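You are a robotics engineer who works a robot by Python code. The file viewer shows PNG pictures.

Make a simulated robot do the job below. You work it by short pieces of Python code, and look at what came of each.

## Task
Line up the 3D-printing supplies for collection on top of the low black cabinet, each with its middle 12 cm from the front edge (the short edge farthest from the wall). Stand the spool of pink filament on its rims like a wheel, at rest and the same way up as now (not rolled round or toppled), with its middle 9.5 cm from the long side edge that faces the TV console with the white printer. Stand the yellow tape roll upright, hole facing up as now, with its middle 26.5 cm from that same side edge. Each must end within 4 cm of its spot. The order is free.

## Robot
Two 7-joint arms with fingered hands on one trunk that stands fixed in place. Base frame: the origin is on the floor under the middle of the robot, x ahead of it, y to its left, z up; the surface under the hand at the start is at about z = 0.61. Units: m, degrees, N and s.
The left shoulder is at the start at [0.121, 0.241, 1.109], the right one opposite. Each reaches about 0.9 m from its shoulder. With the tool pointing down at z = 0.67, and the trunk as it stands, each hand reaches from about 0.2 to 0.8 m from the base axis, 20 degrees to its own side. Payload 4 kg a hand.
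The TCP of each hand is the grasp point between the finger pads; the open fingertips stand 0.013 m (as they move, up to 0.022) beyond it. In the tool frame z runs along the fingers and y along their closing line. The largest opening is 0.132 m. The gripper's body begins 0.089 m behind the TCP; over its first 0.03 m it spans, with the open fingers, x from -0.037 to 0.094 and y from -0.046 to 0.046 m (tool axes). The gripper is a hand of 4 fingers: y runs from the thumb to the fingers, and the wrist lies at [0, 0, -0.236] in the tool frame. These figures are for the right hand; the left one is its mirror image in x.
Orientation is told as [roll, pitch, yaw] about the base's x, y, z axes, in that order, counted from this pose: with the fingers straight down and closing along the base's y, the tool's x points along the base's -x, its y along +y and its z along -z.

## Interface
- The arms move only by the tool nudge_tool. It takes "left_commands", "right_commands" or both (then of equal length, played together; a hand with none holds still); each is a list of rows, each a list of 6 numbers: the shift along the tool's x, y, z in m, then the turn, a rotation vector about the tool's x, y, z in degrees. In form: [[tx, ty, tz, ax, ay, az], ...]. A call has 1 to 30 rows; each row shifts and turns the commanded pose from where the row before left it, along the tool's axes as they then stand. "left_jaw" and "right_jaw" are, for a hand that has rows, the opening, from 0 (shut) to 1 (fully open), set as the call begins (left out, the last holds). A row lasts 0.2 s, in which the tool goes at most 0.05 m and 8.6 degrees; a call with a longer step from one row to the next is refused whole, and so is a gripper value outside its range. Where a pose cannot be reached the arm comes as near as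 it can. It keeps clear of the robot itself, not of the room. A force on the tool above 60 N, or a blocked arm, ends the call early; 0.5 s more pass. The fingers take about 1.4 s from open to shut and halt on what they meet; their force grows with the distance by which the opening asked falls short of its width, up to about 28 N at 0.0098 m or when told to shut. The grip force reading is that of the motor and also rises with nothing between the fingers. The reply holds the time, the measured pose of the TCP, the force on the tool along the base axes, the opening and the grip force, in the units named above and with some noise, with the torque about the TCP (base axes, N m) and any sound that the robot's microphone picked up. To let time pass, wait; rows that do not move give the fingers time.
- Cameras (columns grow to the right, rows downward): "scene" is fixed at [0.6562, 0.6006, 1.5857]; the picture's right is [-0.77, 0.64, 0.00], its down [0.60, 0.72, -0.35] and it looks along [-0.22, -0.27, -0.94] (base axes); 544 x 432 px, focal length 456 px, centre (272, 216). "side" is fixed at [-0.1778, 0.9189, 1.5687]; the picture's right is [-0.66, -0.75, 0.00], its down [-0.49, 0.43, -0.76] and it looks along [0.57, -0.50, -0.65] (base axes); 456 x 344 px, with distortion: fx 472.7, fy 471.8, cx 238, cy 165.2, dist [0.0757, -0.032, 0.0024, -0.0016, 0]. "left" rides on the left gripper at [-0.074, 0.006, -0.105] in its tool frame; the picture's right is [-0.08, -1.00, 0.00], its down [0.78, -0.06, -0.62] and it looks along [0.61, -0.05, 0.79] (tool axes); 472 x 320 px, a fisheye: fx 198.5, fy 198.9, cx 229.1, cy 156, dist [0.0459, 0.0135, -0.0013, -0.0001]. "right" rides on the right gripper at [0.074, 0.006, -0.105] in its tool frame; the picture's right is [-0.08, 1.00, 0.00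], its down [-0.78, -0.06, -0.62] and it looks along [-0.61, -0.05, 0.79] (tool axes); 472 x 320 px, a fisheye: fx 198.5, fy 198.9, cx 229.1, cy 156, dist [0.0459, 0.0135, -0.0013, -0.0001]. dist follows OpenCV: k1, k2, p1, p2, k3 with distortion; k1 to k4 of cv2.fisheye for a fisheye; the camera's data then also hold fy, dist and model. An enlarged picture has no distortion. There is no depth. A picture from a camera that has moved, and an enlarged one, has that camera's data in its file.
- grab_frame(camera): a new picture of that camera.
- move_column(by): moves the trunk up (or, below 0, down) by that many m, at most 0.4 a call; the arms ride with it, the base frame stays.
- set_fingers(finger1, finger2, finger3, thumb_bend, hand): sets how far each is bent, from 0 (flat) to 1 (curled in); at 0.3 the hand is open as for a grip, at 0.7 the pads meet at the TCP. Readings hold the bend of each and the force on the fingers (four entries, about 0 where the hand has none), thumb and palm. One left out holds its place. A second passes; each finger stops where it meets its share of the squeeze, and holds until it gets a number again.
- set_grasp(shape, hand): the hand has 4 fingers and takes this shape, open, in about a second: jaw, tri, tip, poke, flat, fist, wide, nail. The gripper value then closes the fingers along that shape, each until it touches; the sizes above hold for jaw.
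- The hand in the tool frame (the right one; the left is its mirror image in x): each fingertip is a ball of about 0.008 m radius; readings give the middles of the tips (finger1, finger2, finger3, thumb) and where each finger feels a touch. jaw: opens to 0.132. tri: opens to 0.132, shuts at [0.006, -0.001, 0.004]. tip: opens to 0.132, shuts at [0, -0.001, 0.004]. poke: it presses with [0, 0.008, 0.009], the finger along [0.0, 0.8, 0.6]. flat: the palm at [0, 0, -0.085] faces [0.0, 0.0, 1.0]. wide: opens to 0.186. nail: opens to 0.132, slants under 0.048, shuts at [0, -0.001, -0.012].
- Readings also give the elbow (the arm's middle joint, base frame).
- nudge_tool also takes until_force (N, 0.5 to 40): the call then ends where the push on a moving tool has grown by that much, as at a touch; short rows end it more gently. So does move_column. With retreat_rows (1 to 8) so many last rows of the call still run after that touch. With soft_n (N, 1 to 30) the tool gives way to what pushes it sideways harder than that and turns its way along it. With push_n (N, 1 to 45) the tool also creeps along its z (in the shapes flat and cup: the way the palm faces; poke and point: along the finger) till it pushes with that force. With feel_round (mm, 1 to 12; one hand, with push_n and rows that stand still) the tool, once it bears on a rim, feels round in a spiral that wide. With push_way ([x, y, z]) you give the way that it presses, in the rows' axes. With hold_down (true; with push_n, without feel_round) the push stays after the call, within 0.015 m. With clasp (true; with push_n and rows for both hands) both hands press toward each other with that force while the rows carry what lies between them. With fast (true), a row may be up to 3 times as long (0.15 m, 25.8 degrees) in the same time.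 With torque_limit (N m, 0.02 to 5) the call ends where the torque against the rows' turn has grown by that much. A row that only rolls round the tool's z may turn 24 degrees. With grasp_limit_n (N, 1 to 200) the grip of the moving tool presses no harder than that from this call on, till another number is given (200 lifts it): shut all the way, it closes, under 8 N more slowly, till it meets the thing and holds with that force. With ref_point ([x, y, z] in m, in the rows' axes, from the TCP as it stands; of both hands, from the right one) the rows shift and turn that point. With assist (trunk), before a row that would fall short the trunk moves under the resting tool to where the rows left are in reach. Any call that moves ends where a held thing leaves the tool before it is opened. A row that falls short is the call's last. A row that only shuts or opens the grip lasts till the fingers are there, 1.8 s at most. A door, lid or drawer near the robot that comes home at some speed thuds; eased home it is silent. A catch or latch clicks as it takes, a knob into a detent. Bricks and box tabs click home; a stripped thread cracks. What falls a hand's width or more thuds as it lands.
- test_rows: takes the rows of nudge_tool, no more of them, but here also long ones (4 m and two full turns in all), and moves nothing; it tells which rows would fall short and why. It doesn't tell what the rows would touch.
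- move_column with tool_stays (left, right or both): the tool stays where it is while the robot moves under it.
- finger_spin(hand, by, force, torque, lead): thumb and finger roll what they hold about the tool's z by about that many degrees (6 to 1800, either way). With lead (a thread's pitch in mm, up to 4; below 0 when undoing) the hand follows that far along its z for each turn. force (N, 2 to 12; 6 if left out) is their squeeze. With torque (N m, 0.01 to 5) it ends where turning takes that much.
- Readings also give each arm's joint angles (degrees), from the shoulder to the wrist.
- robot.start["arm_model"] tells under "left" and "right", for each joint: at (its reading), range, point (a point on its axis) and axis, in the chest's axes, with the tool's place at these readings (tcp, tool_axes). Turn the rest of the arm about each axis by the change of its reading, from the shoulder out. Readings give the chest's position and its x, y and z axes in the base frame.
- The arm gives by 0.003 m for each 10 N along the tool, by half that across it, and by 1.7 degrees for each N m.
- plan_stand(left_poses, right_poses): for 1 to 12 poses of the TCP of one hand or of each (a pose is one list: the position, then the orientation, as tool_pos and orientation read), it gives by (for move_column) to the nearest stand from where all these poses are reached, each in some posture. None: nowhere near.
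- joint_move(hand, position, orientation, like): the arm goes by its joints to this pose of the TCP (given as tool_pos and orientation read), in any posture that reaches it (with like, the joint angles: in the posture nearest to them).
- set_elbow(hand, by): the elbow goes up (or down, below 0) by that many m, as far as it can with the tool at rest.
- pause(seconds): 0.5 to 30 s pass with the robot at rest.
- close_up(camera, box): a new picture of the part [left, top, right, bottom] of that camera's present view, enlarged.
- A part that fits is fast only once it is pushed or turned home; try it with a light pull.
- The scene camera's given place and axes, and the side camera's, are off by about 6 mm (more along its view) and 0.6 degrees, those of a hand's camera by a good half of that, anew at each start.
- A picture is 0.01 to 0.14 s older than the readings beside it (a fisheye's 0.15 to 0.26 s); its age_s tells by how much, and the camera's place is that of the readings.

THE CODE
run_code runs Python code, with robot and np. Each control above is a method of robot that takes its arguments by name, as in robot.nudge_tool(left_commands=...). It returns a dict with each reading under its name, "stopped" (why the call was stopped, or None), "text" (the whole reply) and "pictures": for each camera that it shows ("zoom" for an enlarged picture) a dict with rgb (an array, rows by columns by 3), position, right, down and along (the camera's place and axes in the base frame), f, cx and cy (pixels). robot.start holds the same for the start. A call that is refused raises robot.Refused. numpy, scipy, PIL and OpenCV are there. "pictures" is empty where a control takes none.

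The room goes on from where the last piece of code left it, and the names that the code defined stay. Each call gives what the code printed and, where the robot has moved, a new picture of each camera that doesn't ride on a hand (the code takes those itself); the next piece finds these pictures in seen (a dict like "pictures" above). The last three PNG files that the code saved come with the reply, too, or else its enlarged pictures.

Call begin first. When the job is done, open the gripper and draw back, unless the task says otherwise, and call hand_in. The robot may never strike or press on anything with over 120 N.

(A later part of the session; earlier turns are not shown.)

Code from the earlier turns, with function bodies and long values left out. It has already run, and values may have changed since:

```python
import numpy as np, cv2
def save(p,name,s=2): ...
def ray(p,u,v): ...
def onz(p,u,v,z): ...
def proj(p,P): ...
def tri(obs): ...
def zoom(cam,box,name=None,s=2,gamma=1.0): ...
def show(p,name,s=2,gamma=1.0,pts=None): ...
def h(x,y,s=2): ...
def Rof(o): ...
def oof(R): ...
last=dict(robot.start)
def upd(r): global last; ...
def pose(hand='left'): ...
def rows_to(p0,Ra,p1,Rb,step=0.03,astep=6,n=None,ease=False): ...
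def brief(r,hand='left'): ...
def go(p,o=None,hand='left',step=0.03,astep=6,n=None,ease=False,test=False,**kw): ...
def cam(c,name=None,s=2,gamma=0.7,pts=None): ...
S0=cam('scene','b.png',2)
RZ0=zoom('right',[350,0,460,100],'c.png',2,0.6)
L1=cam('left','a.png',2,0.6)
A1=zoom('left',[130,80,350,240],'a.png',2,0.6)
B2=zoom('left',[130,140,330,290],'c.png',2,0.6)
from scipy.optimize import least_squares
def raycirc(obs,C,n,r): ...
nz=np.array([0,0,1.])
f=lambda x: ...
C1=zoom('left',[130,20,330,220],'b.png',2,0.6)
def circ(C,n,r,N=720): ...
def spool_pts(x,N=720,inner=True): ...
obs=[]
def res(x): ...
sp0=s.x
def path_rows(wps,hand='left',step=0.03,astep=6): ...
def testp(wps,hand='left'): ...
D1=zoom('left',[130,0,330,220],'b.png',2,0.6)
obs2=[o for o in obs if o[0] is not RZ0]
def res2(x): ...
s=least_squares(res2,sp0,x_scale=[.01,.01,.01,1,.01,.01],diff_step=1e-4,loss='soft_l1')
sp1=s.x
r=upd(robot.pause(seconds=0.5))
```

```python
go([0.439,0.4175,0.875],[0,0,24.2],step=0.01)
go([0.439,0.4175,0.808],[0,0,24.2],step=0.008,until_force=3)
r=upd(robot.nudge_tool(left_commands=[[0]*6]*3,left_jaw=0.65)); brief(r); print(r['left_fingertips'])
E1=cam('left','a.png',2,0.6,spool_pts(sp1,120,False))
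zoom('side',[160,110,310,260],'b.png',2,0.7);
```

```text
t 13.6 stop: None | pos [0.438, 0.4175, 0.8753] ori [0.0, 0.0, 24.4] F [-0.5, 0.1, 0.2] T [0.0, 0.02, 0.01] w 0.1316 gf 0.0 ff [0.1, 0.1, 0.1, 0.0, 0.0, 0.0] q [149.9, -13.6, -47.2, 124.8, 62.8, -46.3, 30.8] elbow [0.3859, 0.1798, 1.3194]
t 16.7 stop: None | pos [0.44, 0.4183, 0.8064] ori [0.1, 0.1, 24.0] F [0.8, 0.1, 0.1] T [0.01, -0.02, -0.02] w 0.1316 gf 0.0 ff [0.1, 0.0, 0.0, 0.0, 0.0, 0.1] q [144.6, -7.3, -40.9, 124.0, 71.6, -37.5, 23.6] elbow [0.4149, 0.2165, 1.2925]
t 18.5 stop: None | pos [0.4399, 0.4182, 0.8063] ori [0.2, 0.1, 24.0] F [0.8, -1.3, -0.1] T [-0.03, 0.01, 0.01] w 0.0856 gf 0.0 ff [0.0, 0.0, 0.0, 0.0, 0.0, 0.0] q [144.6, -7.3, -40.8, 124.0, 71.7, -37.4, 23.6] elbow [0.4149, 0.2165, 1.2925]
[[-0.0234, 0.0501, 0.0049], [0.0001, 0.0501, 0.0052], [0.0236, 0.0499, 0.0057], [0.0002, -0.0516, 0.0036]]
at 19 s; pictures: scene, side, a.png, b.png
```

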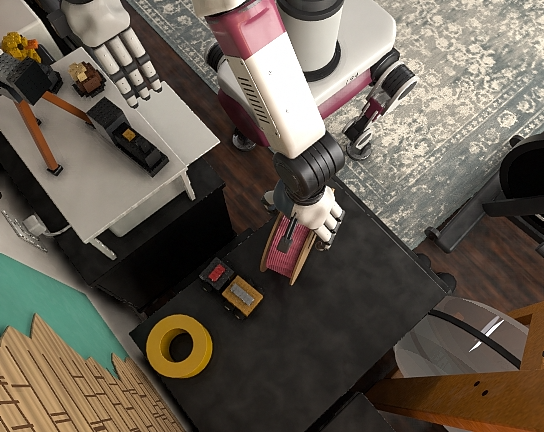

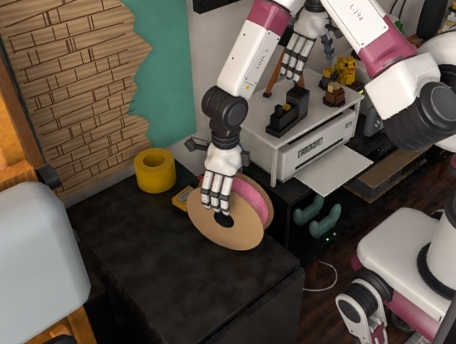

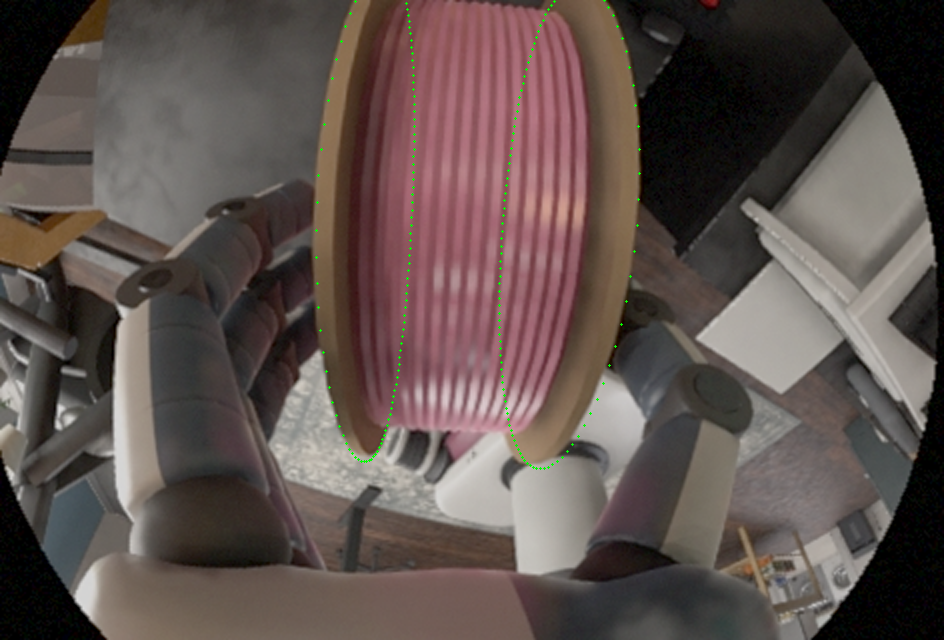

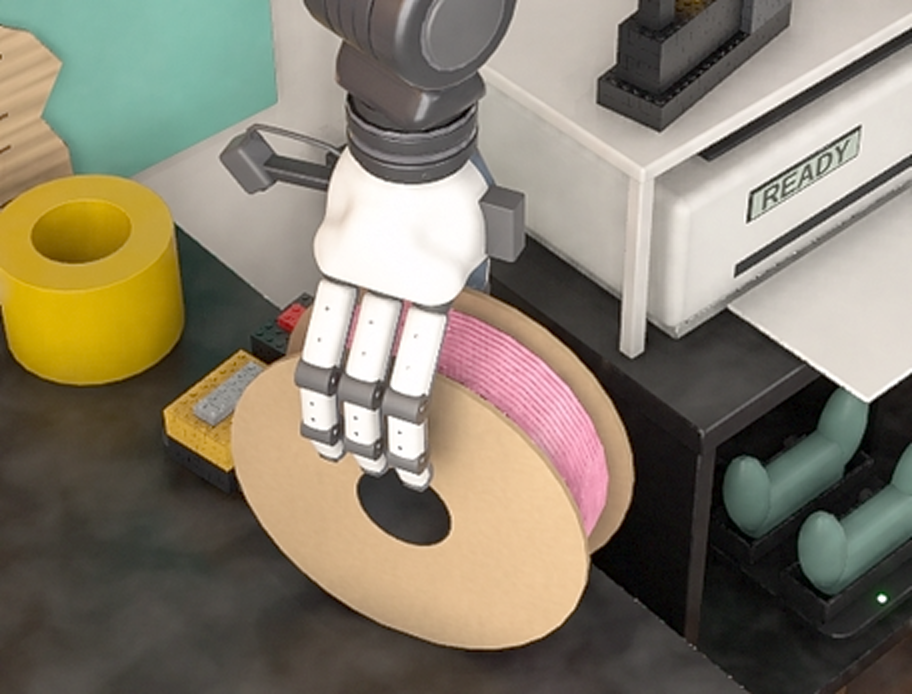

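```python
r=upd(robot.pause(seconds=1)); brief(r); F0=np.array(r['left_ft_force']); T0=np.array(r['left_torque'])
r=upd(robot.nudge_tool(left_commands=[[0]*6]*8,left_jaw=0,grasp_limit_n=4)); brief(r); print(r['left_fingertips'])
r=upd(robot.nudge_tool(left_commands=[[0]*6]*5,left_jaw=0,grasp_limit_n=25)); brief(r); print(r['left_fingertips'])
print(r['text'])
E2=cam('left','a.png',2,0.6,spool_pts(sp1,120,False))
```

```text
t 19.5 stop: None | pos [0.4399, 0.4182, 0.8063] ori [0.1, 0.1, 24.0] F [-0.3, -0.2, 0.1] T [0.0, 0.01, 0.0] w 0.0857 gf 0.0 ff [0.1, 0.0, 0.0, 0.0, 0.0, 0.0] q [144.6, -7.3, -40.8, 124.0, 71.7, -37.4, 23.6] elbow [0.4149, 0.2165, 1.2925]
t 22.7 stop: None | pos [0.4397, 0.4186, 0.806] ori [0.1, 0.1, 24.0] F [-1.2, 1.8, 0.0] T [0.01, -0.01, 0.02] w 0.0605 gf 3.8 ff [1.7, 1.7, 1.7, 0.0, 2.8, 0.0] q [144.6, -7.3, -40.8, 124.0, 71.7, -37.4, 23.5] elbow [0.4127, 0.216, 1.287]
    left_touch: [[-0.0221, 0.0303, 0.0048], [0.0001, 0.0294, 0.0052], [0.023, 0.0297, 0.0057], [-0.0005, -0.0346, 0.0028]]
[[-0.0228, 0.036, 0.0051], [0.0004, 0.0359, 0.0054], [0.0237, 0.0359, 0.005], [-0.0006, -0.042, 0.0023]]
t 23.8 stop: None | pos [0.4391, 0.4186, 0.8063] ori [0.2, 0.1, 24.0] F [-0.6, 1.4, 0.3] T [0.01, -0.01, -0.03] w 0.0579 gf 24.5 ff [8.5, 8.6, 8.5, 0.1, 23.9, 0.0] q [144.6, -7.3, -40.8, 124.0, 71.7, -37.3, 23.5] elbow [0.4123, 0.2204, 1.288]
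    left_touch: [[-0.0228, 0.0299, 0.0049], [-0.0004, 0.0303, 0.0052], [0.0231, 0.0294, 0.0044], [0.0008, -0.0343, 0.0026]]
[[-0.0237, 0.0344, 0.0044], [-0.0001, 0.0346, 0.0053], [0.0231, 0.0353, 0.0042], [-0.0003, -0.041, 0.003]]
time: 23.8
left_tool_pos: [0.4391, 0.4186, 0.8063]
left_orientation: [0.2, 0.1, 24.0]
left_ft_force: [-0.6, 1.4, 0.3]
left_mean force: [-0.67, 1.22, 0.02]
left_torque: [0.01, -0.01, -0.03]
left_grip_width: 0.0579
left_grip_force: 24.5
left_shape: jaw
left_bend: [0.54, 0.54, 0.54, 0.51]
left_finger forces: [8.5, 8.6, 8.5, 0.1, 23.9, 0.0]
left_fingertips: [[-0.0237, 0.0344, 0.0044], [-0.0001, 0.0346, 0.0053], [0.0231, 0.0353, 0.0042], [-0.0003, -0.041, 0.003]]
left_touch: [[-0.0228, 0.0299, 0.0049], [-0.0004, 0.0303, 0.0052], [0.0231, 0.0294, 0.0044], [0.0008, -0.0343, 0.0026]]
left_joint angles: [144.6, -7.3, -40.8, 124.0, 71.7, -37.3, 23.5]
left_elbow: [0.4123, 0.2204, 1.288]
right_tool_pos: [0.5275, 0.0603, 0.9714]
right_orientation: [0.1, 0.1, 0.0]
right_ft_force: [-0.4, 0.9, 0.0]
right_mean force: [-0.21, 0.02, -0.08]
right_torque: [0.02, -0.01, 0.01]
right_grip_width: 0.1319
right_grip_force: 0.0
right_shape: jaw
right_bend: [0.3, 0.3, 0.3, 0.3]
right_finger forces: [0.0, 0.1, 0.0, 0.0, 0.0, 0.0]
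right_fingertips: [[0.0227, 0.0736, 0.0047], [0.0002, 0.0741, 0.0036], [-0.0227, 0.0739, 0.0054], [-0.0005, -0.0751, 0.0036]]
right_joint angles: [153.4, -4.5, 52.1, 89.1, -35.4, -62.6, -27.5]
right_elbow: [0.3769, -0.1904, 1.3294]
left joints allow a turn about the tool's z of: [320.0, -150.0]
trunk travel left (down, up): [-0.12, 0.231]
chest position: [0.1079, 0.0006, 1.1057]
chest axes: [[0.9542, -0.0001, -0.299], [0.0, 1.0, -0.0002], [0.299, 0.0002, 0.9542]]
at 24 s; pictures: scene, side, a.png
```

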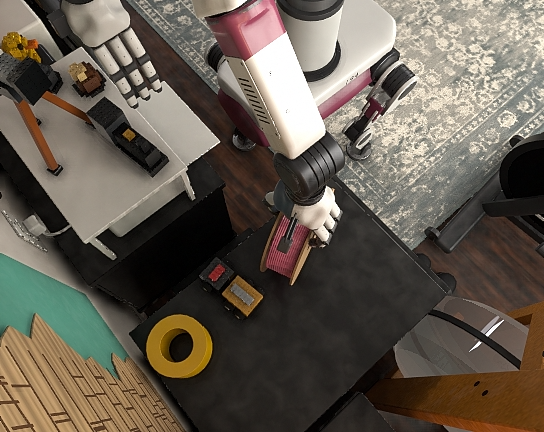

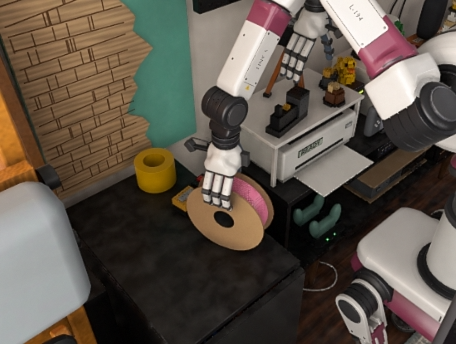

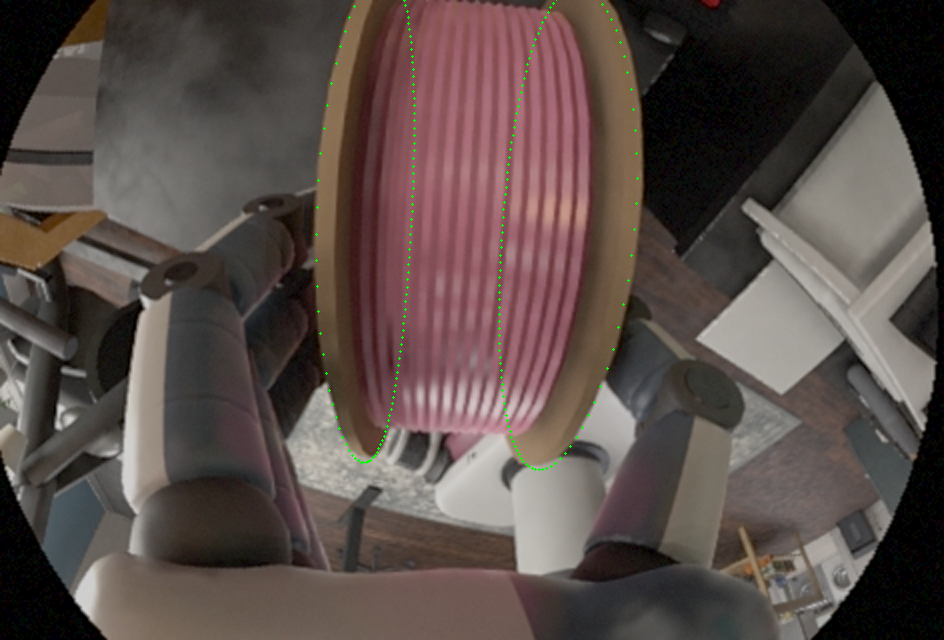

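```python
pg,Rg=pose()
r=upd(robot.nudge_tool(left_commands=[[0,0,-0.002,0,0,0]]*9+[[0]*6]*3)); brief(r)
r=upd(robot.pause(seconds=1)); brief(r)
E3=cam('left','a.png',2,0.6)
zoom('side',[160,110,310,260],'b.png',2,0.7);
```

```text
t 26.3 stop: None | pos [0.4409, 0.4182, 0.8246] ori [0.2, 0.1, 24.0] F [0.0, -0.6, -11.1] T [0.04, -0.04, 0.02] w 0.0579 gf 24.7 ff [8.3, 8.1, 8.0, 0.0, 24.3, 0.1] q [146.6, -9.1, -42.4, 124.4, 68.7, -39.6, 26.0] elbow [0.4067, 0.2057, 1.2992]
    left_touch: [[-0.0225, 0.0294, 0.0051], [0.0, 0.029, 0.0057], [0.0227, 0.0292, 0.0052], [0.0, -0.0354, 0.0035]]
t 27.3 stop: None | pos [0.4409, 0.4182, 0.8244] ori [0.2, 0.1, 24.0] F [0.4, 0.4, -10.4] T [0.05, 0.02, 0.01] w 0.0579 gf 24.7 ff [8.2, 8.0, 7.9, 0.0, 24.3, 0.0] q [146.6, -9.1, -42.4, 124.4, 68.8, -39.5, 26.0] elbow [0.4067, 0.2057, 1.2992]
    left_touch: [[-0.0229, 0.0289, 0.0055], [-0.0002, 0.0292, 0.005], [0.0236, 0.0287, 0.0052], [-0.0001, -0.0346, 0.0031]]
at 27 s; pictures: scene, side, a.png, b.png
```

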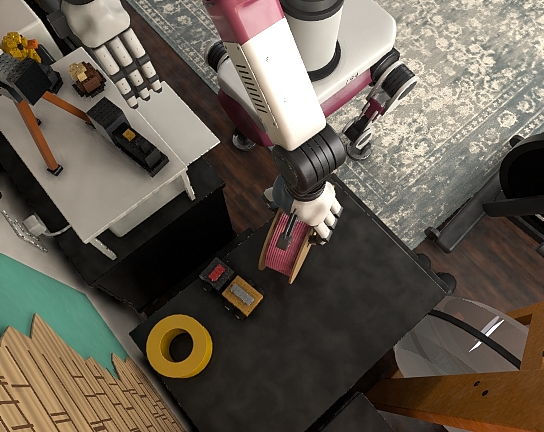

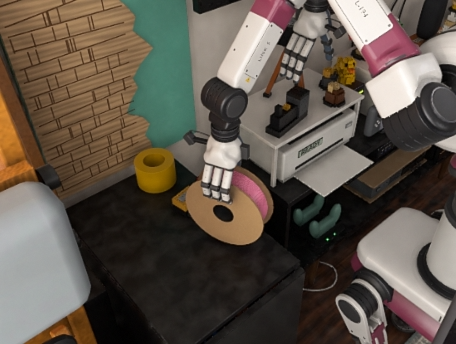

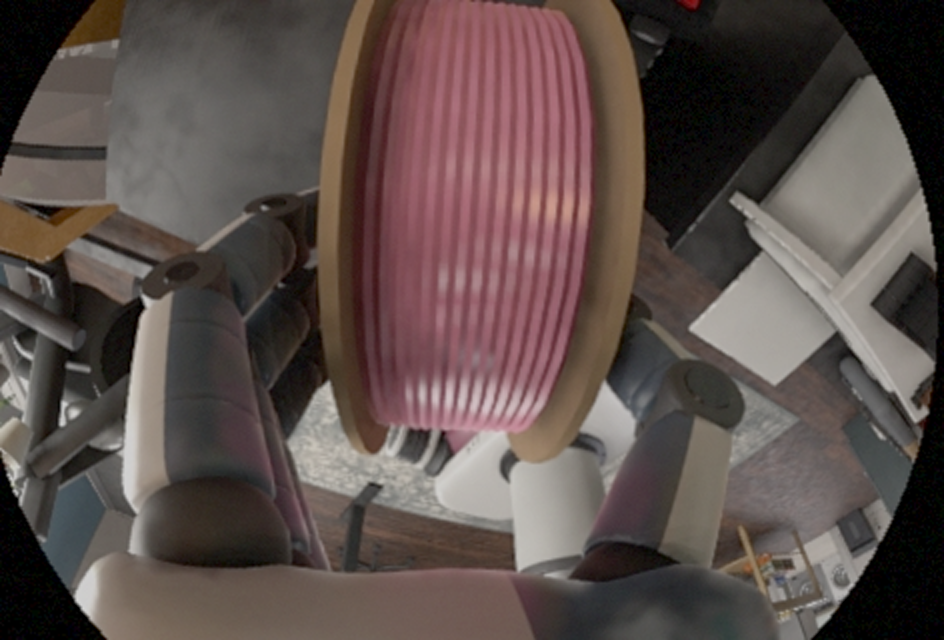

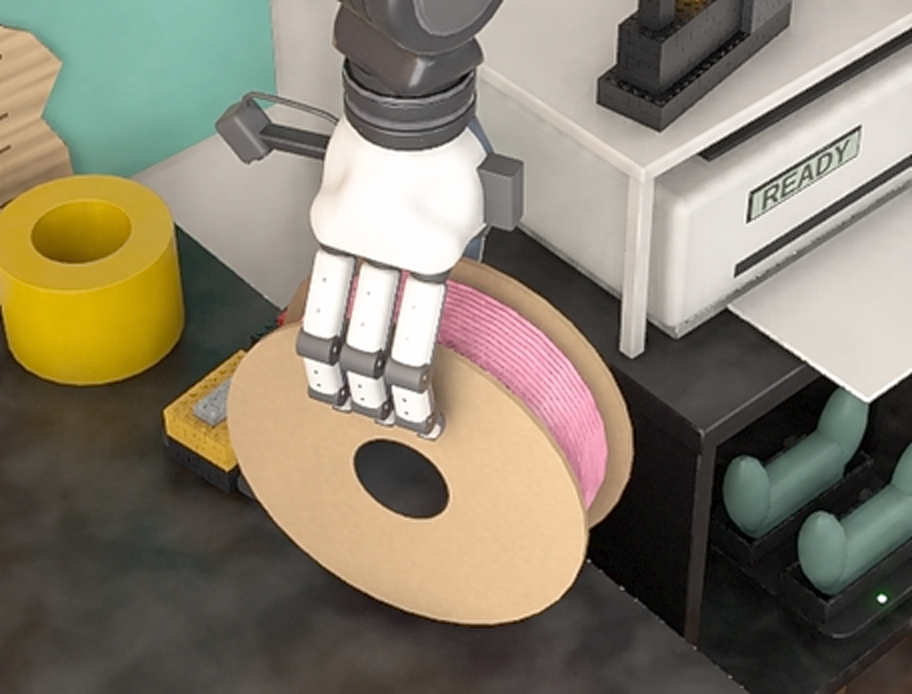

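```python
go([0.391,0.4327,0.824],[0.15,0.1,24.0],n=12,ease=True)
r=upd(robot.pause(seconds=0.7)); brief(r)
go([0.391,0.4327,0.813],[0.15,0.1,24.0],n=6)
r=upd(robot.pause(seconds=0.7)); brief(r)
for i in range(14):
    r=upd(robot.nudge_tool(left_commands=[[0,0,0.0006,0,0,0]]*2+[[0]*6]*3))
    print(r['left_tool_pos'],r['left_mean force'],r['left_torque'],r['left_orientation'])
    if r['left_mean force'][2]>-2.5: break
E4=cam('left','a.png',2,0.6)
```

```text
t 30.2 stop: None | pos [0.3902, 0.4337, 0.8247] ori [0.1, 0.0, 24.0] F [-0.7, -0.2, -10.1] T [0.03, 0.04, 0.01] w 0.0579 gf 25.0 ff [8.3, 7.9, 8.2, 0.0, 24.2, 0.0] q [147.1, -4.6, -44.7, 130.7, 74.1, -36.3, 13.2] elbow [0.4007, 0.2369, 1.3106]
    left_touch: [[-0.0227, 0.029, 0.0046], [0.0002, 0.0284, 0.0047], [0.0229, 0.029, 0.0053], [-0.0001, -0.0349, 0.0027]]
t 30.9 stop: None | pos [0.3905, 0.4335, 0.8233] ori [0.2, 0.2, 24.0] F [-0.2, -0.5, -10.7] T [0.05, -0.01, 0.0] w 0.0579 gf 24.7 ff [8.3, 7.9, 8.2, 0.1, 24.3, 0.1] q [147.1, -4.6, -44.7, 130.6, 74.1, -36.3, 13.2] elbow [0.4013, 0.2362, 1.311]
    left_touch: [[-0.0232, 0.0294, 0.0053], [0.0001, 0.0287, 0.0051], [0.0236, 0.0286, 0.0051], [-0.0001, -0.0349, 0.0032]]
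t 33.0 stop: None | pos [0.3904, 0.4332, 0.8138] ori [0.2, 0.1, 24.0] F [-0.8, -0.1, -10.1] T [0.09, -0.03, -0.01] w 0.0579 gf 24.9 ff [8.2, 7.9, 8.1, 0.1, 24.3, 0.2] q [146.3, -3.5, -43.4, 130.6, 75.9, -34.8, 11.7] elbow [0.4042, 0.2412, 1.3082]
    left_touch: [[-0.0228, 0.029, 0.0051], [0.0, 0.0289, 0.0048], [0.0237, 0.029, 0.0047], [0.0004, -0.0346, 0.0034]]
t 33.7 stop: None | pos [0.3901, 0.4328, 0.8133] ori [0.2, 0.1, 24.0] F [0.2, 0.6, -10.9] T [0.05, -0.01, 0.01] w 0.0579 gf 24.6 ff [8.3, 8.0, 8.2, 0.0, 24.2, 0.1] q [146.3, -3.4, -43.3, 130.7, 76.1, -34.7, 11.6] elbow [0.4022, 0.245, 1.3043]
    left_touch: [[-0.0227, 0.0292, 0.0053], [0.0005, 0.0289, 0.0049], [0.0233, 0.029, 0.0051], [-0.0002, -0.0352, 0.0029]]
[0.3904, 0.4314, 0.8136] [0.18, 0.04, -10.45] [0.04, -0.02, -0.02] [0.2, 0.1, 24.0]
[0.3911, 0.4328, 0.8139] [-0.28, 0.24, -10.83] [0.03, 0.0, -0.01] [0.2, 0.1, 24.0]
[0.3904, 0.4302, 0.8101] [0.25, -0.21, -10.9] [0.04, -0.03, 0.01] [0.2, 0.1, 24.0]
[0.3904, 0.4318, 0.8082] [0.39, 0.33, -11.2] [0.04, 0.03, 0.01] [0.2, 0.1, 24.0]
[0.3905, 0.4306, 0.8093] [0.14, 0.19, -10.87] [0.04, -0.01, 0.04] [0.2, 0.1, 24.0]
[0.3903, 0.4299, 0.8086] [0.46, -0.03, -9.48] [0.0, -0.03, 0.01] [0.2, 0.1, 24.0]
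[0.3912, 0.4304, 0.8089] [0.56, -0.42, -6.07] [0.13, 0.09, -0.01] [0.2, -0.1, 24.0]
[0.3896, 0.4303, 0.8086] [1.51, -0.73, -0.68] [0.09, 0.02, 0.01] [0.3, -0.1, 24.0]
at 43 s; pictures: scene, side, a.png
```

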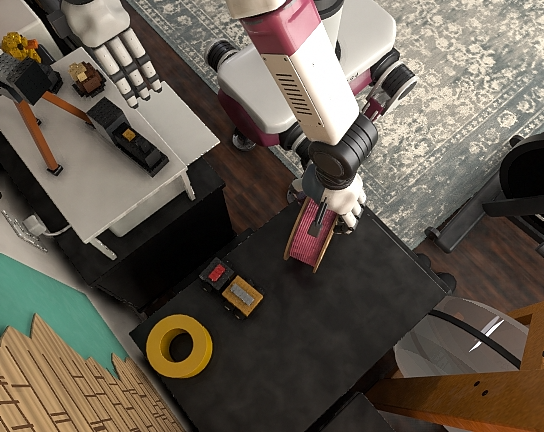

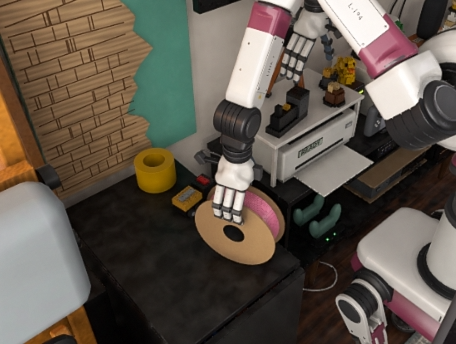

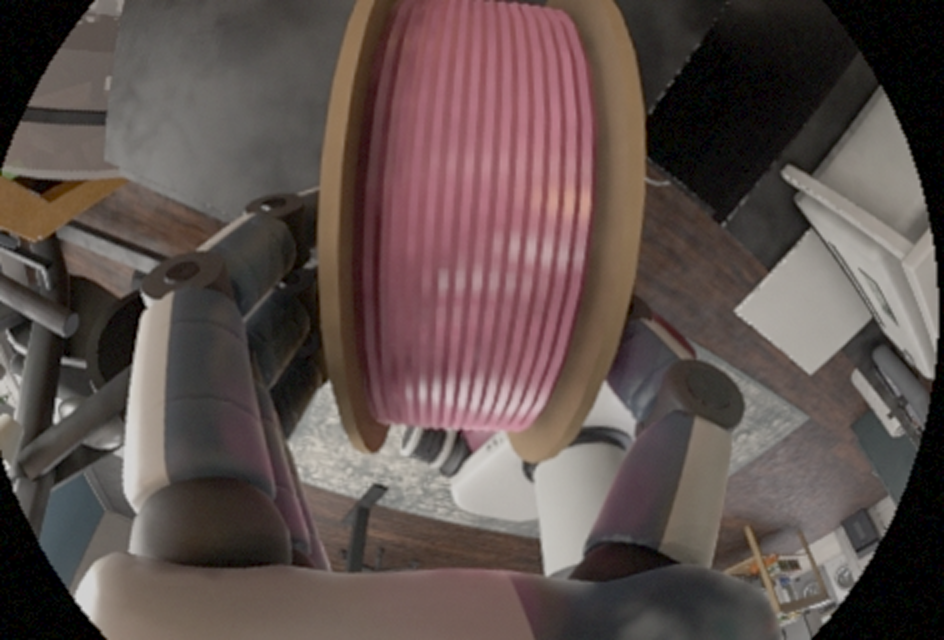

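```python
for g in (12,6,3,1):
    r=upd(robot.nudge_tool(left_commands=[[0]*6]*5,left_jaw=0,grasp_limit_n=g)); print(g,r['stopped'],r['left_tool_pos'],r['left_mean force'],r['left_torque'],r['left_grip_width'],r['left_finger forces'])
def spool_c(p):
    a=p['rgb'].astype(int); m=(a[...,0]>a[...,1]+35)&(a[...,2]>a[...,1]+5)&(a[...,0]>110)
    n,lab,st,ce=cv2.connectedComponentsWithStats(m.astype(np.uint8)); i=1+np.argmax(st[1:,4]); return ce[i].round(2),st[i]
def tan_c(p):
    a=p['rgb'].astype(int); m=(a[...,0]>a[...,2]+35)&(a[...,1]>a[...,2]+12)&(a[...,0]>130)&(a[...,2]>70)
    n,lab,st,ce=cv2.connectedComponentsWithStats(m.astype(np.uint8)); i=1+np.argmax(st[1:,4]); return ce[i].round(2),st[i]
print(spool_c(cam('left')))
r=upd(robot.nudge_tool(left_commands=[[0]*6]*2,left_jaw=0.53)); brief(r)
for i in range(4):
    print(spool_c(cam('left')))
    r=upd(robot.pause(seconds=0.5))
brief(r)
E5=cam('left','a.png',2,0.6)
```

```text
12 None [0.3895, 0.4303, 0.8087] [1.24, -0.76, -0.1] [0.05, -0.01, 0.04] 0.0591 [4.4, 4.3, 4.6, 0.1, 14.3, 0.0]
6 None [0.3896, 0.4304, 0.8089] [1.19, -0.32, 0.11] [0.03, 0.03, 0.0] 0.0599 [2.1, 2.0, 2.2, 0.1, 7.2, 0.1]
3 None [0.3895, 0.4304, 0.809] [1.13, -0.05, 0.66] [-0.01, 0.01, 0.01] 0.0614 [1.3, 1.2, 1.4, 0.0, 4.3, 0.0]
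1 None [0.3895, 0.4304, 0.8091] [1.18, 0.0, 0.71] [0.01, -0.04, 0.0] 0.0618 [1.0, 0.7, 0.9, 0.1, 3.1, 0.0]
(array([248.03, 202.19]), array([211, 166,  73,  54, 858], dtype=int32))
t 48.8 stop: None | pos [0.3899, 0.4292, 0.8085] ori [0.1, -0.1, 24.0] F [-0.5, -0.1, 0.5] T [-0.01, 0.02, 0.06] w 0.0714 gf 0.0 ff [0.0, 0.0, 0.0, 0.1, 0.1, 0.2] q [146.2, -2.3, -42.3, 130.8, 77.7, -33.5, 10.0] elbow [0.4034, 0.2482, 1.3073]
(array([243.05,  88.09]), array([231,   0,  19, 193, 922], dtype=int32))
(array([245.26, 201.79]), array([211, 166,  68,  53, 798], dtype=int32))
(array([242.63, 204.5 ]), array([211, 179,  68,  40, 672], dtype=int32))
(array([251.5 ,  84.56]), array([240,   0,  18, 186, 805], dtype=int32))
t 50.9 stop: None | pos [0.3899, 0.4292, 0.8085] ori [0.1, -0.1, 24.0] F [0.1, 0.1, -0.4] T [-0.01, 0.02, -0.02] w 0.0714 gf 0.1 ff [0.0, 0.0, 0.0, 0.0, 0.0, 0.1] q [146.2, -2.3, -42.3, 130.8, 77.7, -33.5, 10.0] elbow [0.4034, 0.2482, 1.3073]
at 51 s; pictures: scene, side, a.png
```

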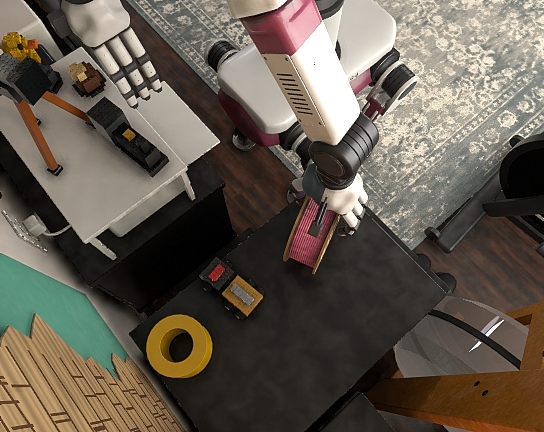

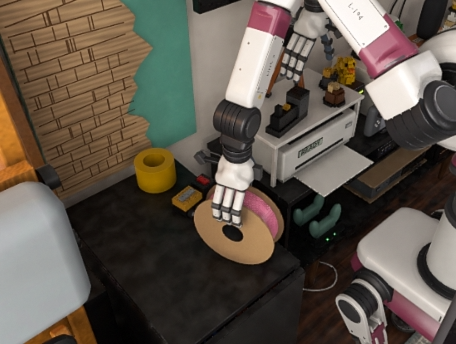

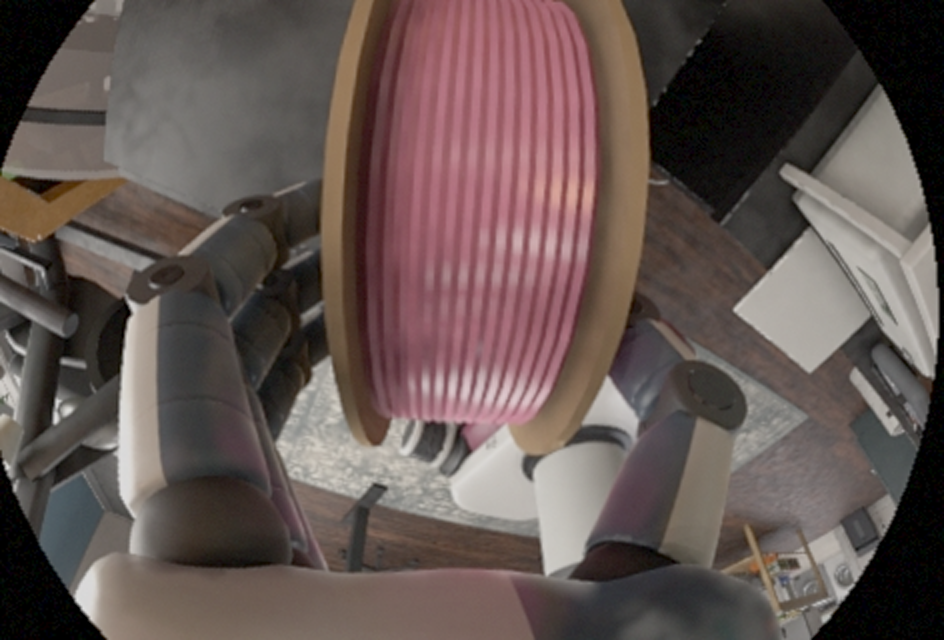

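```python
def tan_mask(p):
    a=p['rgb'].astype(int); m=(a[...,0]>a[...,2]+30)&(a[...,1]>a[...,2]+12)&(a[...,0]>130)&(a[...,2]>80)
    n,lab,st,ce=cv2.connectedComponentsWithStats(m.astype(np.uint8)); i=1+np.argmax(st[1:,4]); return ce[i].round(2),st[i]
for i in range(8):
    p=zoom('side',[185,185,295,270]); r=upd(robot.pause(seconds=0.5)); print(r['time'],*tan_mask(p))
show(p,'a.png',2)
```

```text
51.4 [210.01 209.79] [   40    55   328   269 45501]
51.9 [210.02 209.78] [   40    55   328   269 45501]
52.4 [210.02 209.78] [   40    55   328   269 45509]
52.9 [210.  209.8] [   40    56   328   268 45492]
53.4 [210.03 209.8 ] [   40    56   328   268 45501]
53.9 [210.02 209.79] [   40    55   328   269 45505]
54.5 [210.03 209.8 ] [   40    56   328   268 45503]
55.0 [210.04 209.79] [   40    56   328   268 45501]
at 55 s; pictures: scene, side, a.png
```

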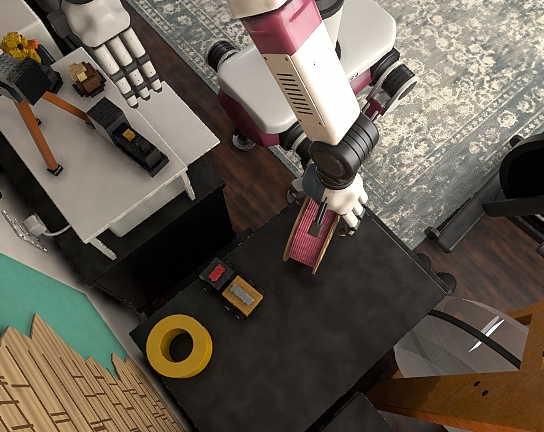

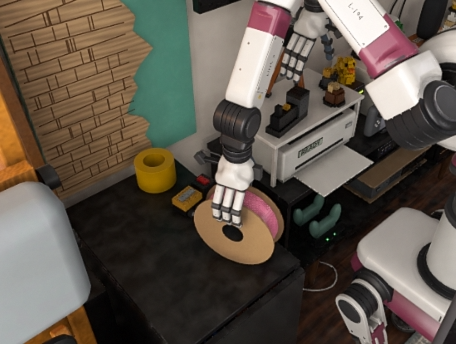

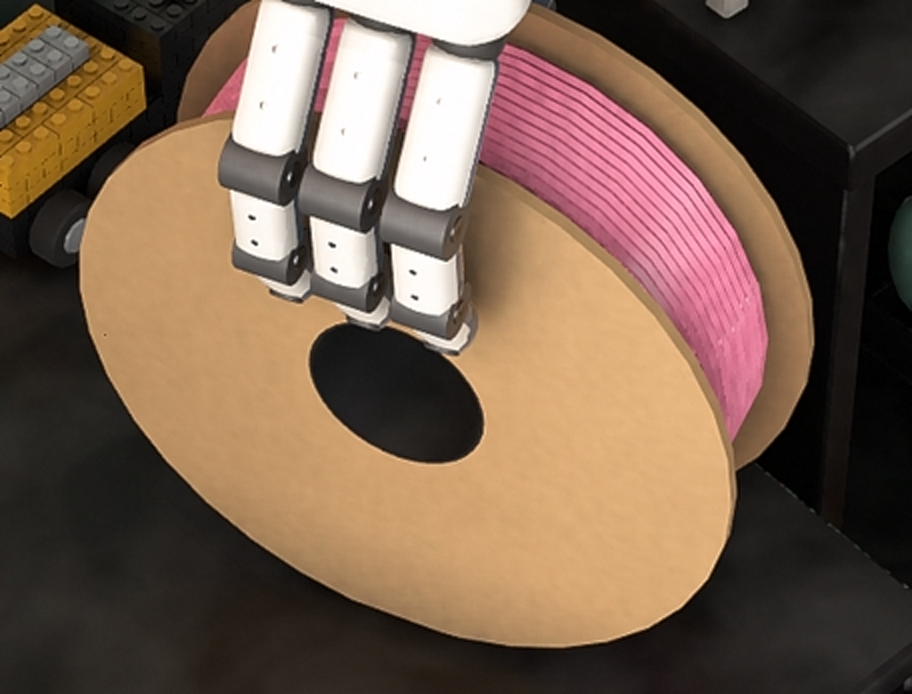

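```python
r=upd(robot.nudge_tool(left_commands=[[0]*6]*3,left_jaw=1.0,grasp_limit_n=200)); brief(r)
go([0.39,0.43,0.91],None,step=0.012)
p=zoom('side',[185,185,295,270]); print(tan_mask(p))
for pit in (-10,-15,-20,-25):
    print('pitch',pit)
    testp([([0.55,0.46,0.92],[0,pit,0]),([0.72,0.431,0.82],None),([0.745,0.431,0.765],None),([0.745,0.431,0.70],None),([0.74,0.431,0.74],None),([0.70,0.58,0.74],None),([0.392,0.60,0.74],None),([0.392,0.60,0.70],None),([0.392,0.60,0.90],None)])
print('easel', tri([(S0,*h(746,760)),(L1,*h(292,250))]))
```

```text
t 56.3 stop: None | pos [0.3899, 0.4292, 0.8085] ori [0.1, -0.1, 24.0] F [0.0, -0.3, 0.5] T [0.03, -0.01, -0.01] w 0.1315 gf 0.1 ff [0.0, 0.1, 0.0, 0.0, 0.0, 0.0] q [146.2, -2.3, -42.3, 130.8, 77.7, -33.5, 10.0] elbow [0.4034, 0.2482, 1.3073]
t 58.6 stop: None | pos [0.3883, 0.431, 0.9074] ori [0.1, -0.1, 24.0] F [0.2, 0.5, -0.1] T [-0.01, -0.04, 0.0] w 0.1314 gf 0.1 ff [0.1, 0.0, 0.0, 0.0, 0.1, 0.0] q [155.6, -13.5, -53.8, 131.6, 59.3, -47.8, 23.8] elbow [0.3625, 0.183, 1.3461]
(array([204.74, 189.97]), array([   40,    54,   330,   270, 57437], dtype=int32))
pitch -10
every row is in reach
left fingertips at the last pose, as now bent (base frame): [[0.418, 0.675, 0.898], [0.395, 0.675, 0.894], [0.373, 0.675, 0.889], [0.395, 0.525, 0.896]]
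pitch -15
every row is in reach
left fingertips at the last pose, as now bent (base frame): [[0.418, 0.675, 0.9], [0.396, 0.675, 0.894], [0.374, 0.675, 0.887], [0.395, 0.525, 0.896]]
pitch -20
every row is in reach
left fingertips at the last pose, as now bent (base frame): [[0.418, 0.675, 0.902], [0.396, 0.675, 0.895], [0.375, 0.675, 0.886], [0.395, 0.525, 0.896]]
pitch -25
every row is in reach
left fingertips at the last pose, as now bent (base frame): [[0.417, 0.675, 0.905], [0.396, 0.675, 0.895], [0.376, 0.675, 0.884], [0.396, 0.525, 0.897]]
easel (array([0.4838, 0.7323, 0.5585]), [np.float64(0.0030197101108026406), np.float64(0.003019710110802744)])
at 59 s; pictures: scene, side, 112_zoom.png
```

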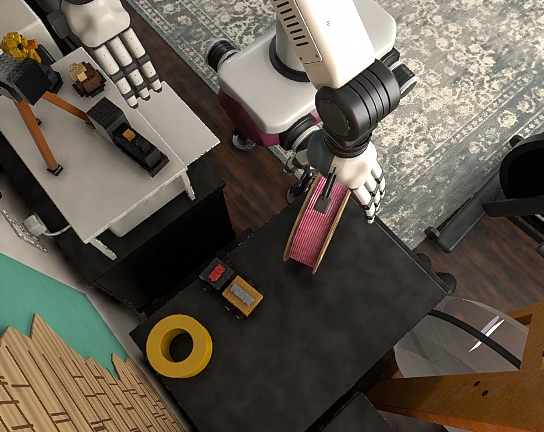

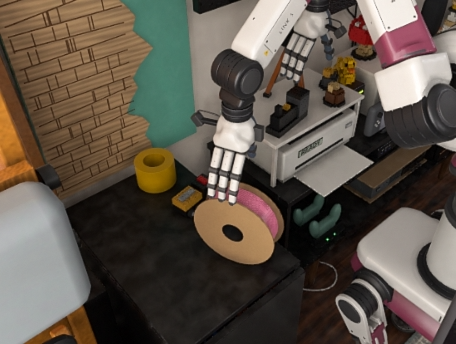

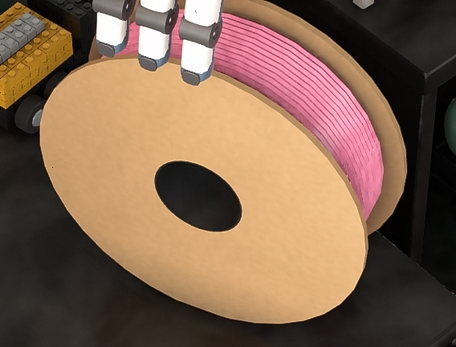

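```python
go([0.42,0.435,0.93],[0,0,20],step=0.02)
go([0.58,0.45,0.92],[0,-20,0],step=0.025,astep=4)
go([0.725,0.431,0.80],[0,-20,0],step=0.02)
r=upd(robot.pause(seconds=0.6)); brief(r)
tp=np.array([0.7447,0.431,0.7299])
def tape_pts(c,ztop=0.7299,zb=0.6544): return np.vstack([circ([c[0],c[1],ztop],nz,0.0551,72),circ([c[0],c[1],ztop],nz,0.03,36),circ([c[0],c[1],zb],nz,0.0551,72)])
T1=cam('left','a.png',2,0.6,tape_pts(tp))
T1z=zoom('left',[140,20,330,200]); show(T1z,'b.png',2,0.6,tape_pts(tp))
```

```text
t 59.5 stop: None | pos [0.4213, 0.4352, 0.9308] ori [0.0, 0.0, 19.9] F [0.9, -0.1, -1.6] T [0.02, -0.05, -0.01] w 0.1314 gf 0.0 ff [0.1, 0.1, 0.0, 0.1, 0.1, 0.0] q [155.5, -14.9, -54.4, 124.9, 54.5, -52.9, 27.5] elbow [0.3607, 0.1774, 1.3457]
t 61.8 stop: None | pos [0.5818, 0.453, 0.9195] ori [-0.1, -20.2, 0.2] F [0.5, 0.1, 0.4] T [-0.02, 0.01, 0.02] w 0.1314 gf 0.1 ff [0.1, 0.1, 0.1, 0.1, 0.0, 0.0] q [154.2, -3.1, -41.9, 109.1, 70.1, -40.6, 5.6] elbow [0.3734, 0.2443, 1.3441]
t 64.4 stop: None | pos [0.724, 0.4281, 0.7997] ori [-0.1, -19.9, 0.1] F [0.5, 0.3, 0.7] T [0.01, 0.02, 0.02] w 0.1314 gf 0.0 ff [0.1, 0.0, 0.1, 0.0, 0.1, 0.0] q [128.2, -1.1, -36.5, 76.0, 69.9, -39.4, 25.4] elbow [0.4511, 0.2501, 1.2085]
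t 65.0 stop: None | pos [0.7239, 0.4282, 0.7997] ori [-0.1, -20.0, 0.1] F [0.5, 0.1, -0.5] T [0.02, 0.05, 0.02] w 0.1314 gf 0.2 ff [0.0, 0.0, 0.1, 0.0, 0.0, 0.0] q [128.2, -1.1, -36.5, 76.1, 70.0, -39.4, 25.3] elbow [0.4511, 0.2501, 1.2085]
at 65 s; pictures: scene, side, a.png, b.png
```

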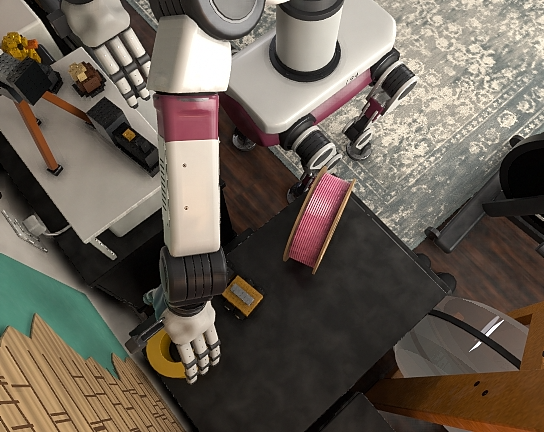

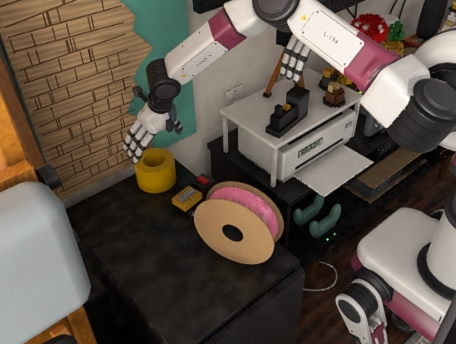

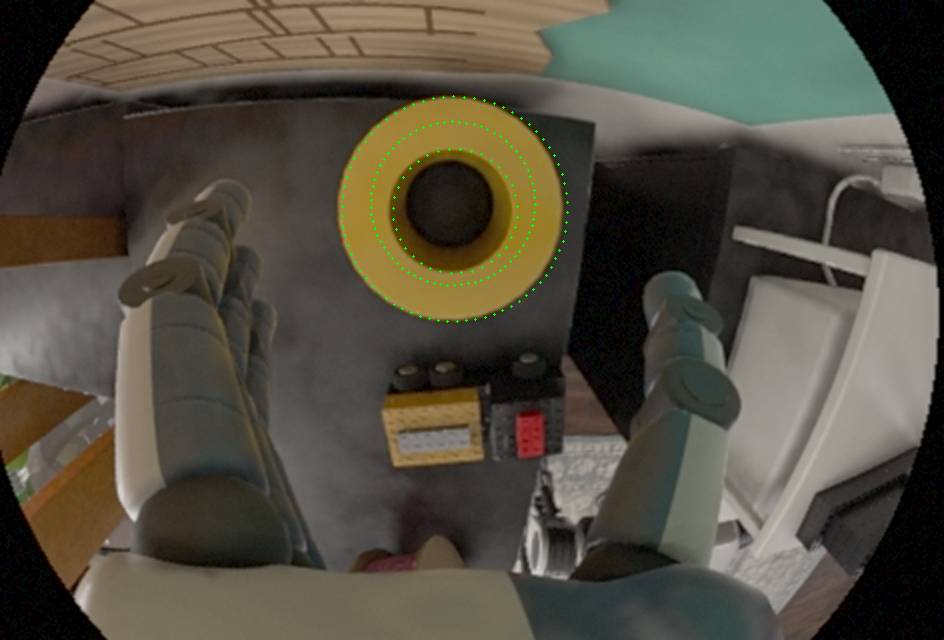

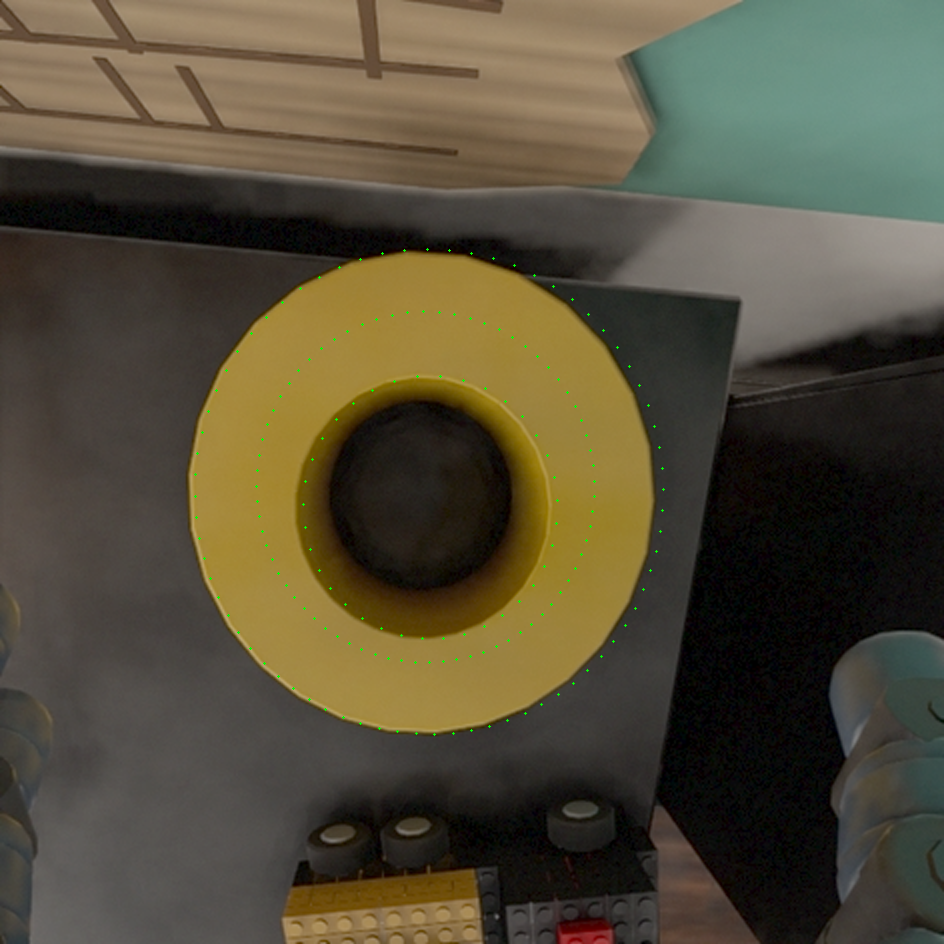

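```python
brief(last,'right'); print(last['chest position'],last['chest axes'],last['trunk travel left (down, up)'])
Rr1=cam('right','a.png')
zoom('side',[230,0,400,130],'b.png',2,0.7);
zoom('scene',[0,0,220,180],'c.png',2,0.7);
```

```text
t 65.0 stop: None | pos [0.5267, 0.0614, 0.971] ori [0.1, 0.1, 0.0] F [-0.3, 0.8, 0.8] T [0.0, -0.03, 0.01] w 0.1319 gf 0.1 ff [0.0, 0.0, 0.0, 0.0, 0.0, 0.0] q [152.3, -4.7, 51.7, 88.8, -35.4, -62.3, -27.8] elbow [0.3761, -0.187, 1.3335]
[0.1047, -0.0001, 1.1096] [[0.9574, 0.0, -0.2889], [0.0, 1.0, 0.0], [0.2889, 0.0, 0.9574]] [-0.121, 0.231]
at 65 s; pictures: a.png, b.png, c.png
```

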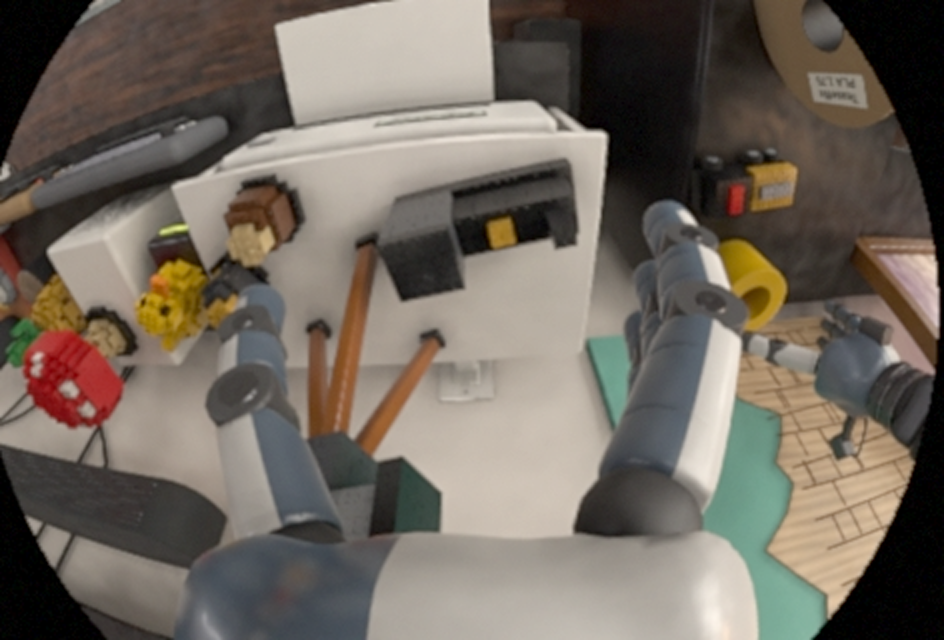

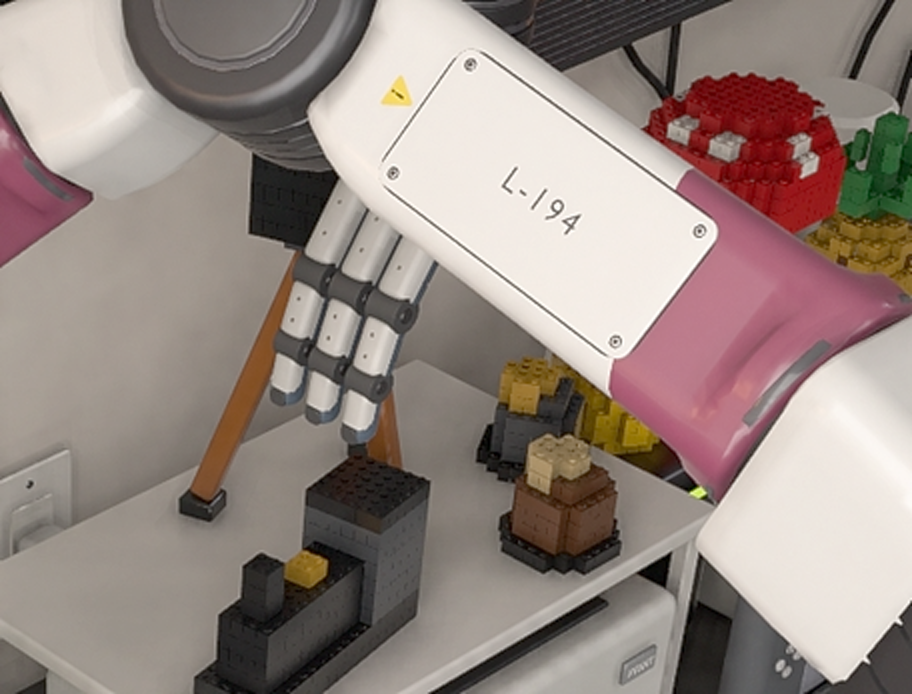

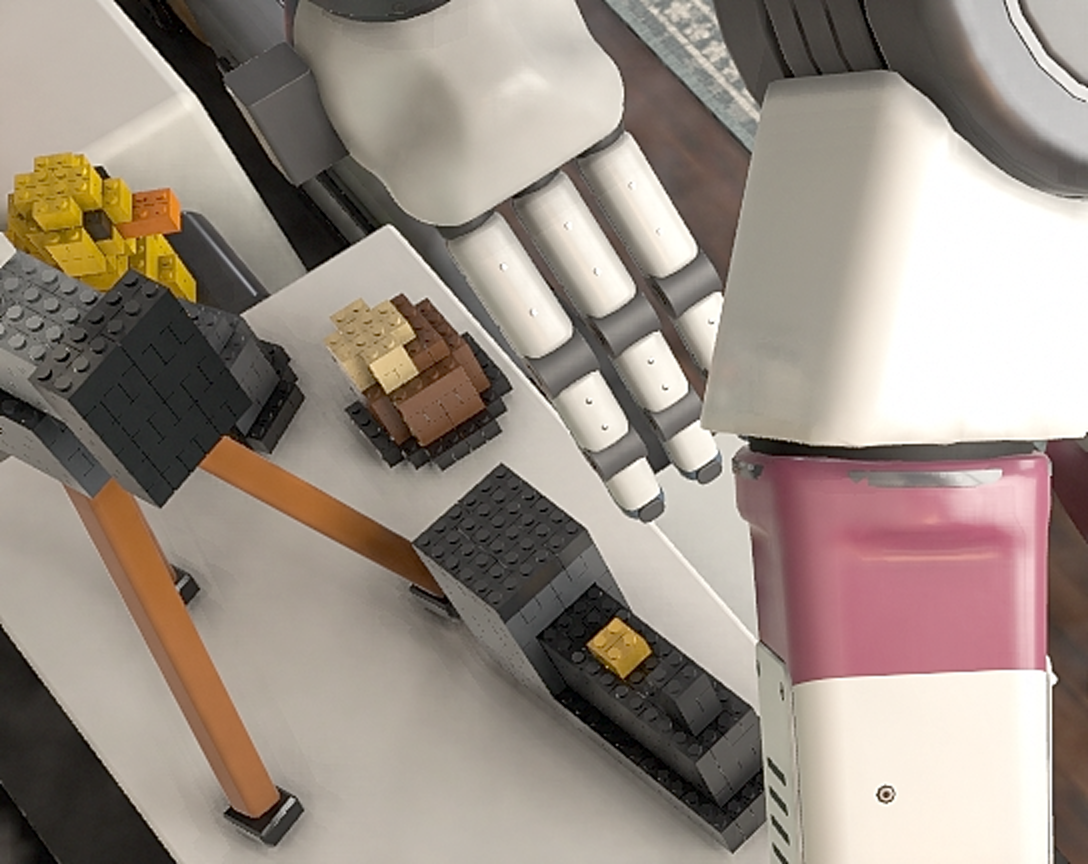

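```python
go([0.743,0.4315,0.76],[0,-20,0],step=0.01,until_force=4)
r=upd(robot.pause(seconds=0.5)); brief(r)
T2=cam('left','a.png',2,0.6,tape_pts(tp))
zoom('side',[100,60,230,200],'b.png',2,0.7);
```

```text
t 67.1 stop: None | pos [0.7426, 0.4331, 0.7593] ori [-0.2, -19.9, 0.1] F [0.1, 0.2, -0.4] T [0.02, -0.02, 0.02] w 0.1314 gf 0.0 ff [0.0, 0.1, 0.0, 0.0, 0.0, 0.0] q [120.5, 0.6, -37.4, 66.8, 70.8, -40.0, 28.7] elbow [0.4645, 0.2609, 1.1583]
t 67.6 stop: None | pos [0.7426, 0.4331, 0.7597] ori [-0.2, -20.0, 0.1] F [0.9, -0.4, 0.2] T [-0.03, -0.02, -0.01] w 0.1314 gf 0.0 ff [0.0, 0.1, 0.1, 0.0, 0.1, 0.0] q [120.5, 0.6, -37.4, 66.9, 70.9, -39.9, 28.6] elbow [0.4645, 0.2609, 1.1583]
at 68 s; pictures: scene, side, a.png, b.png
```

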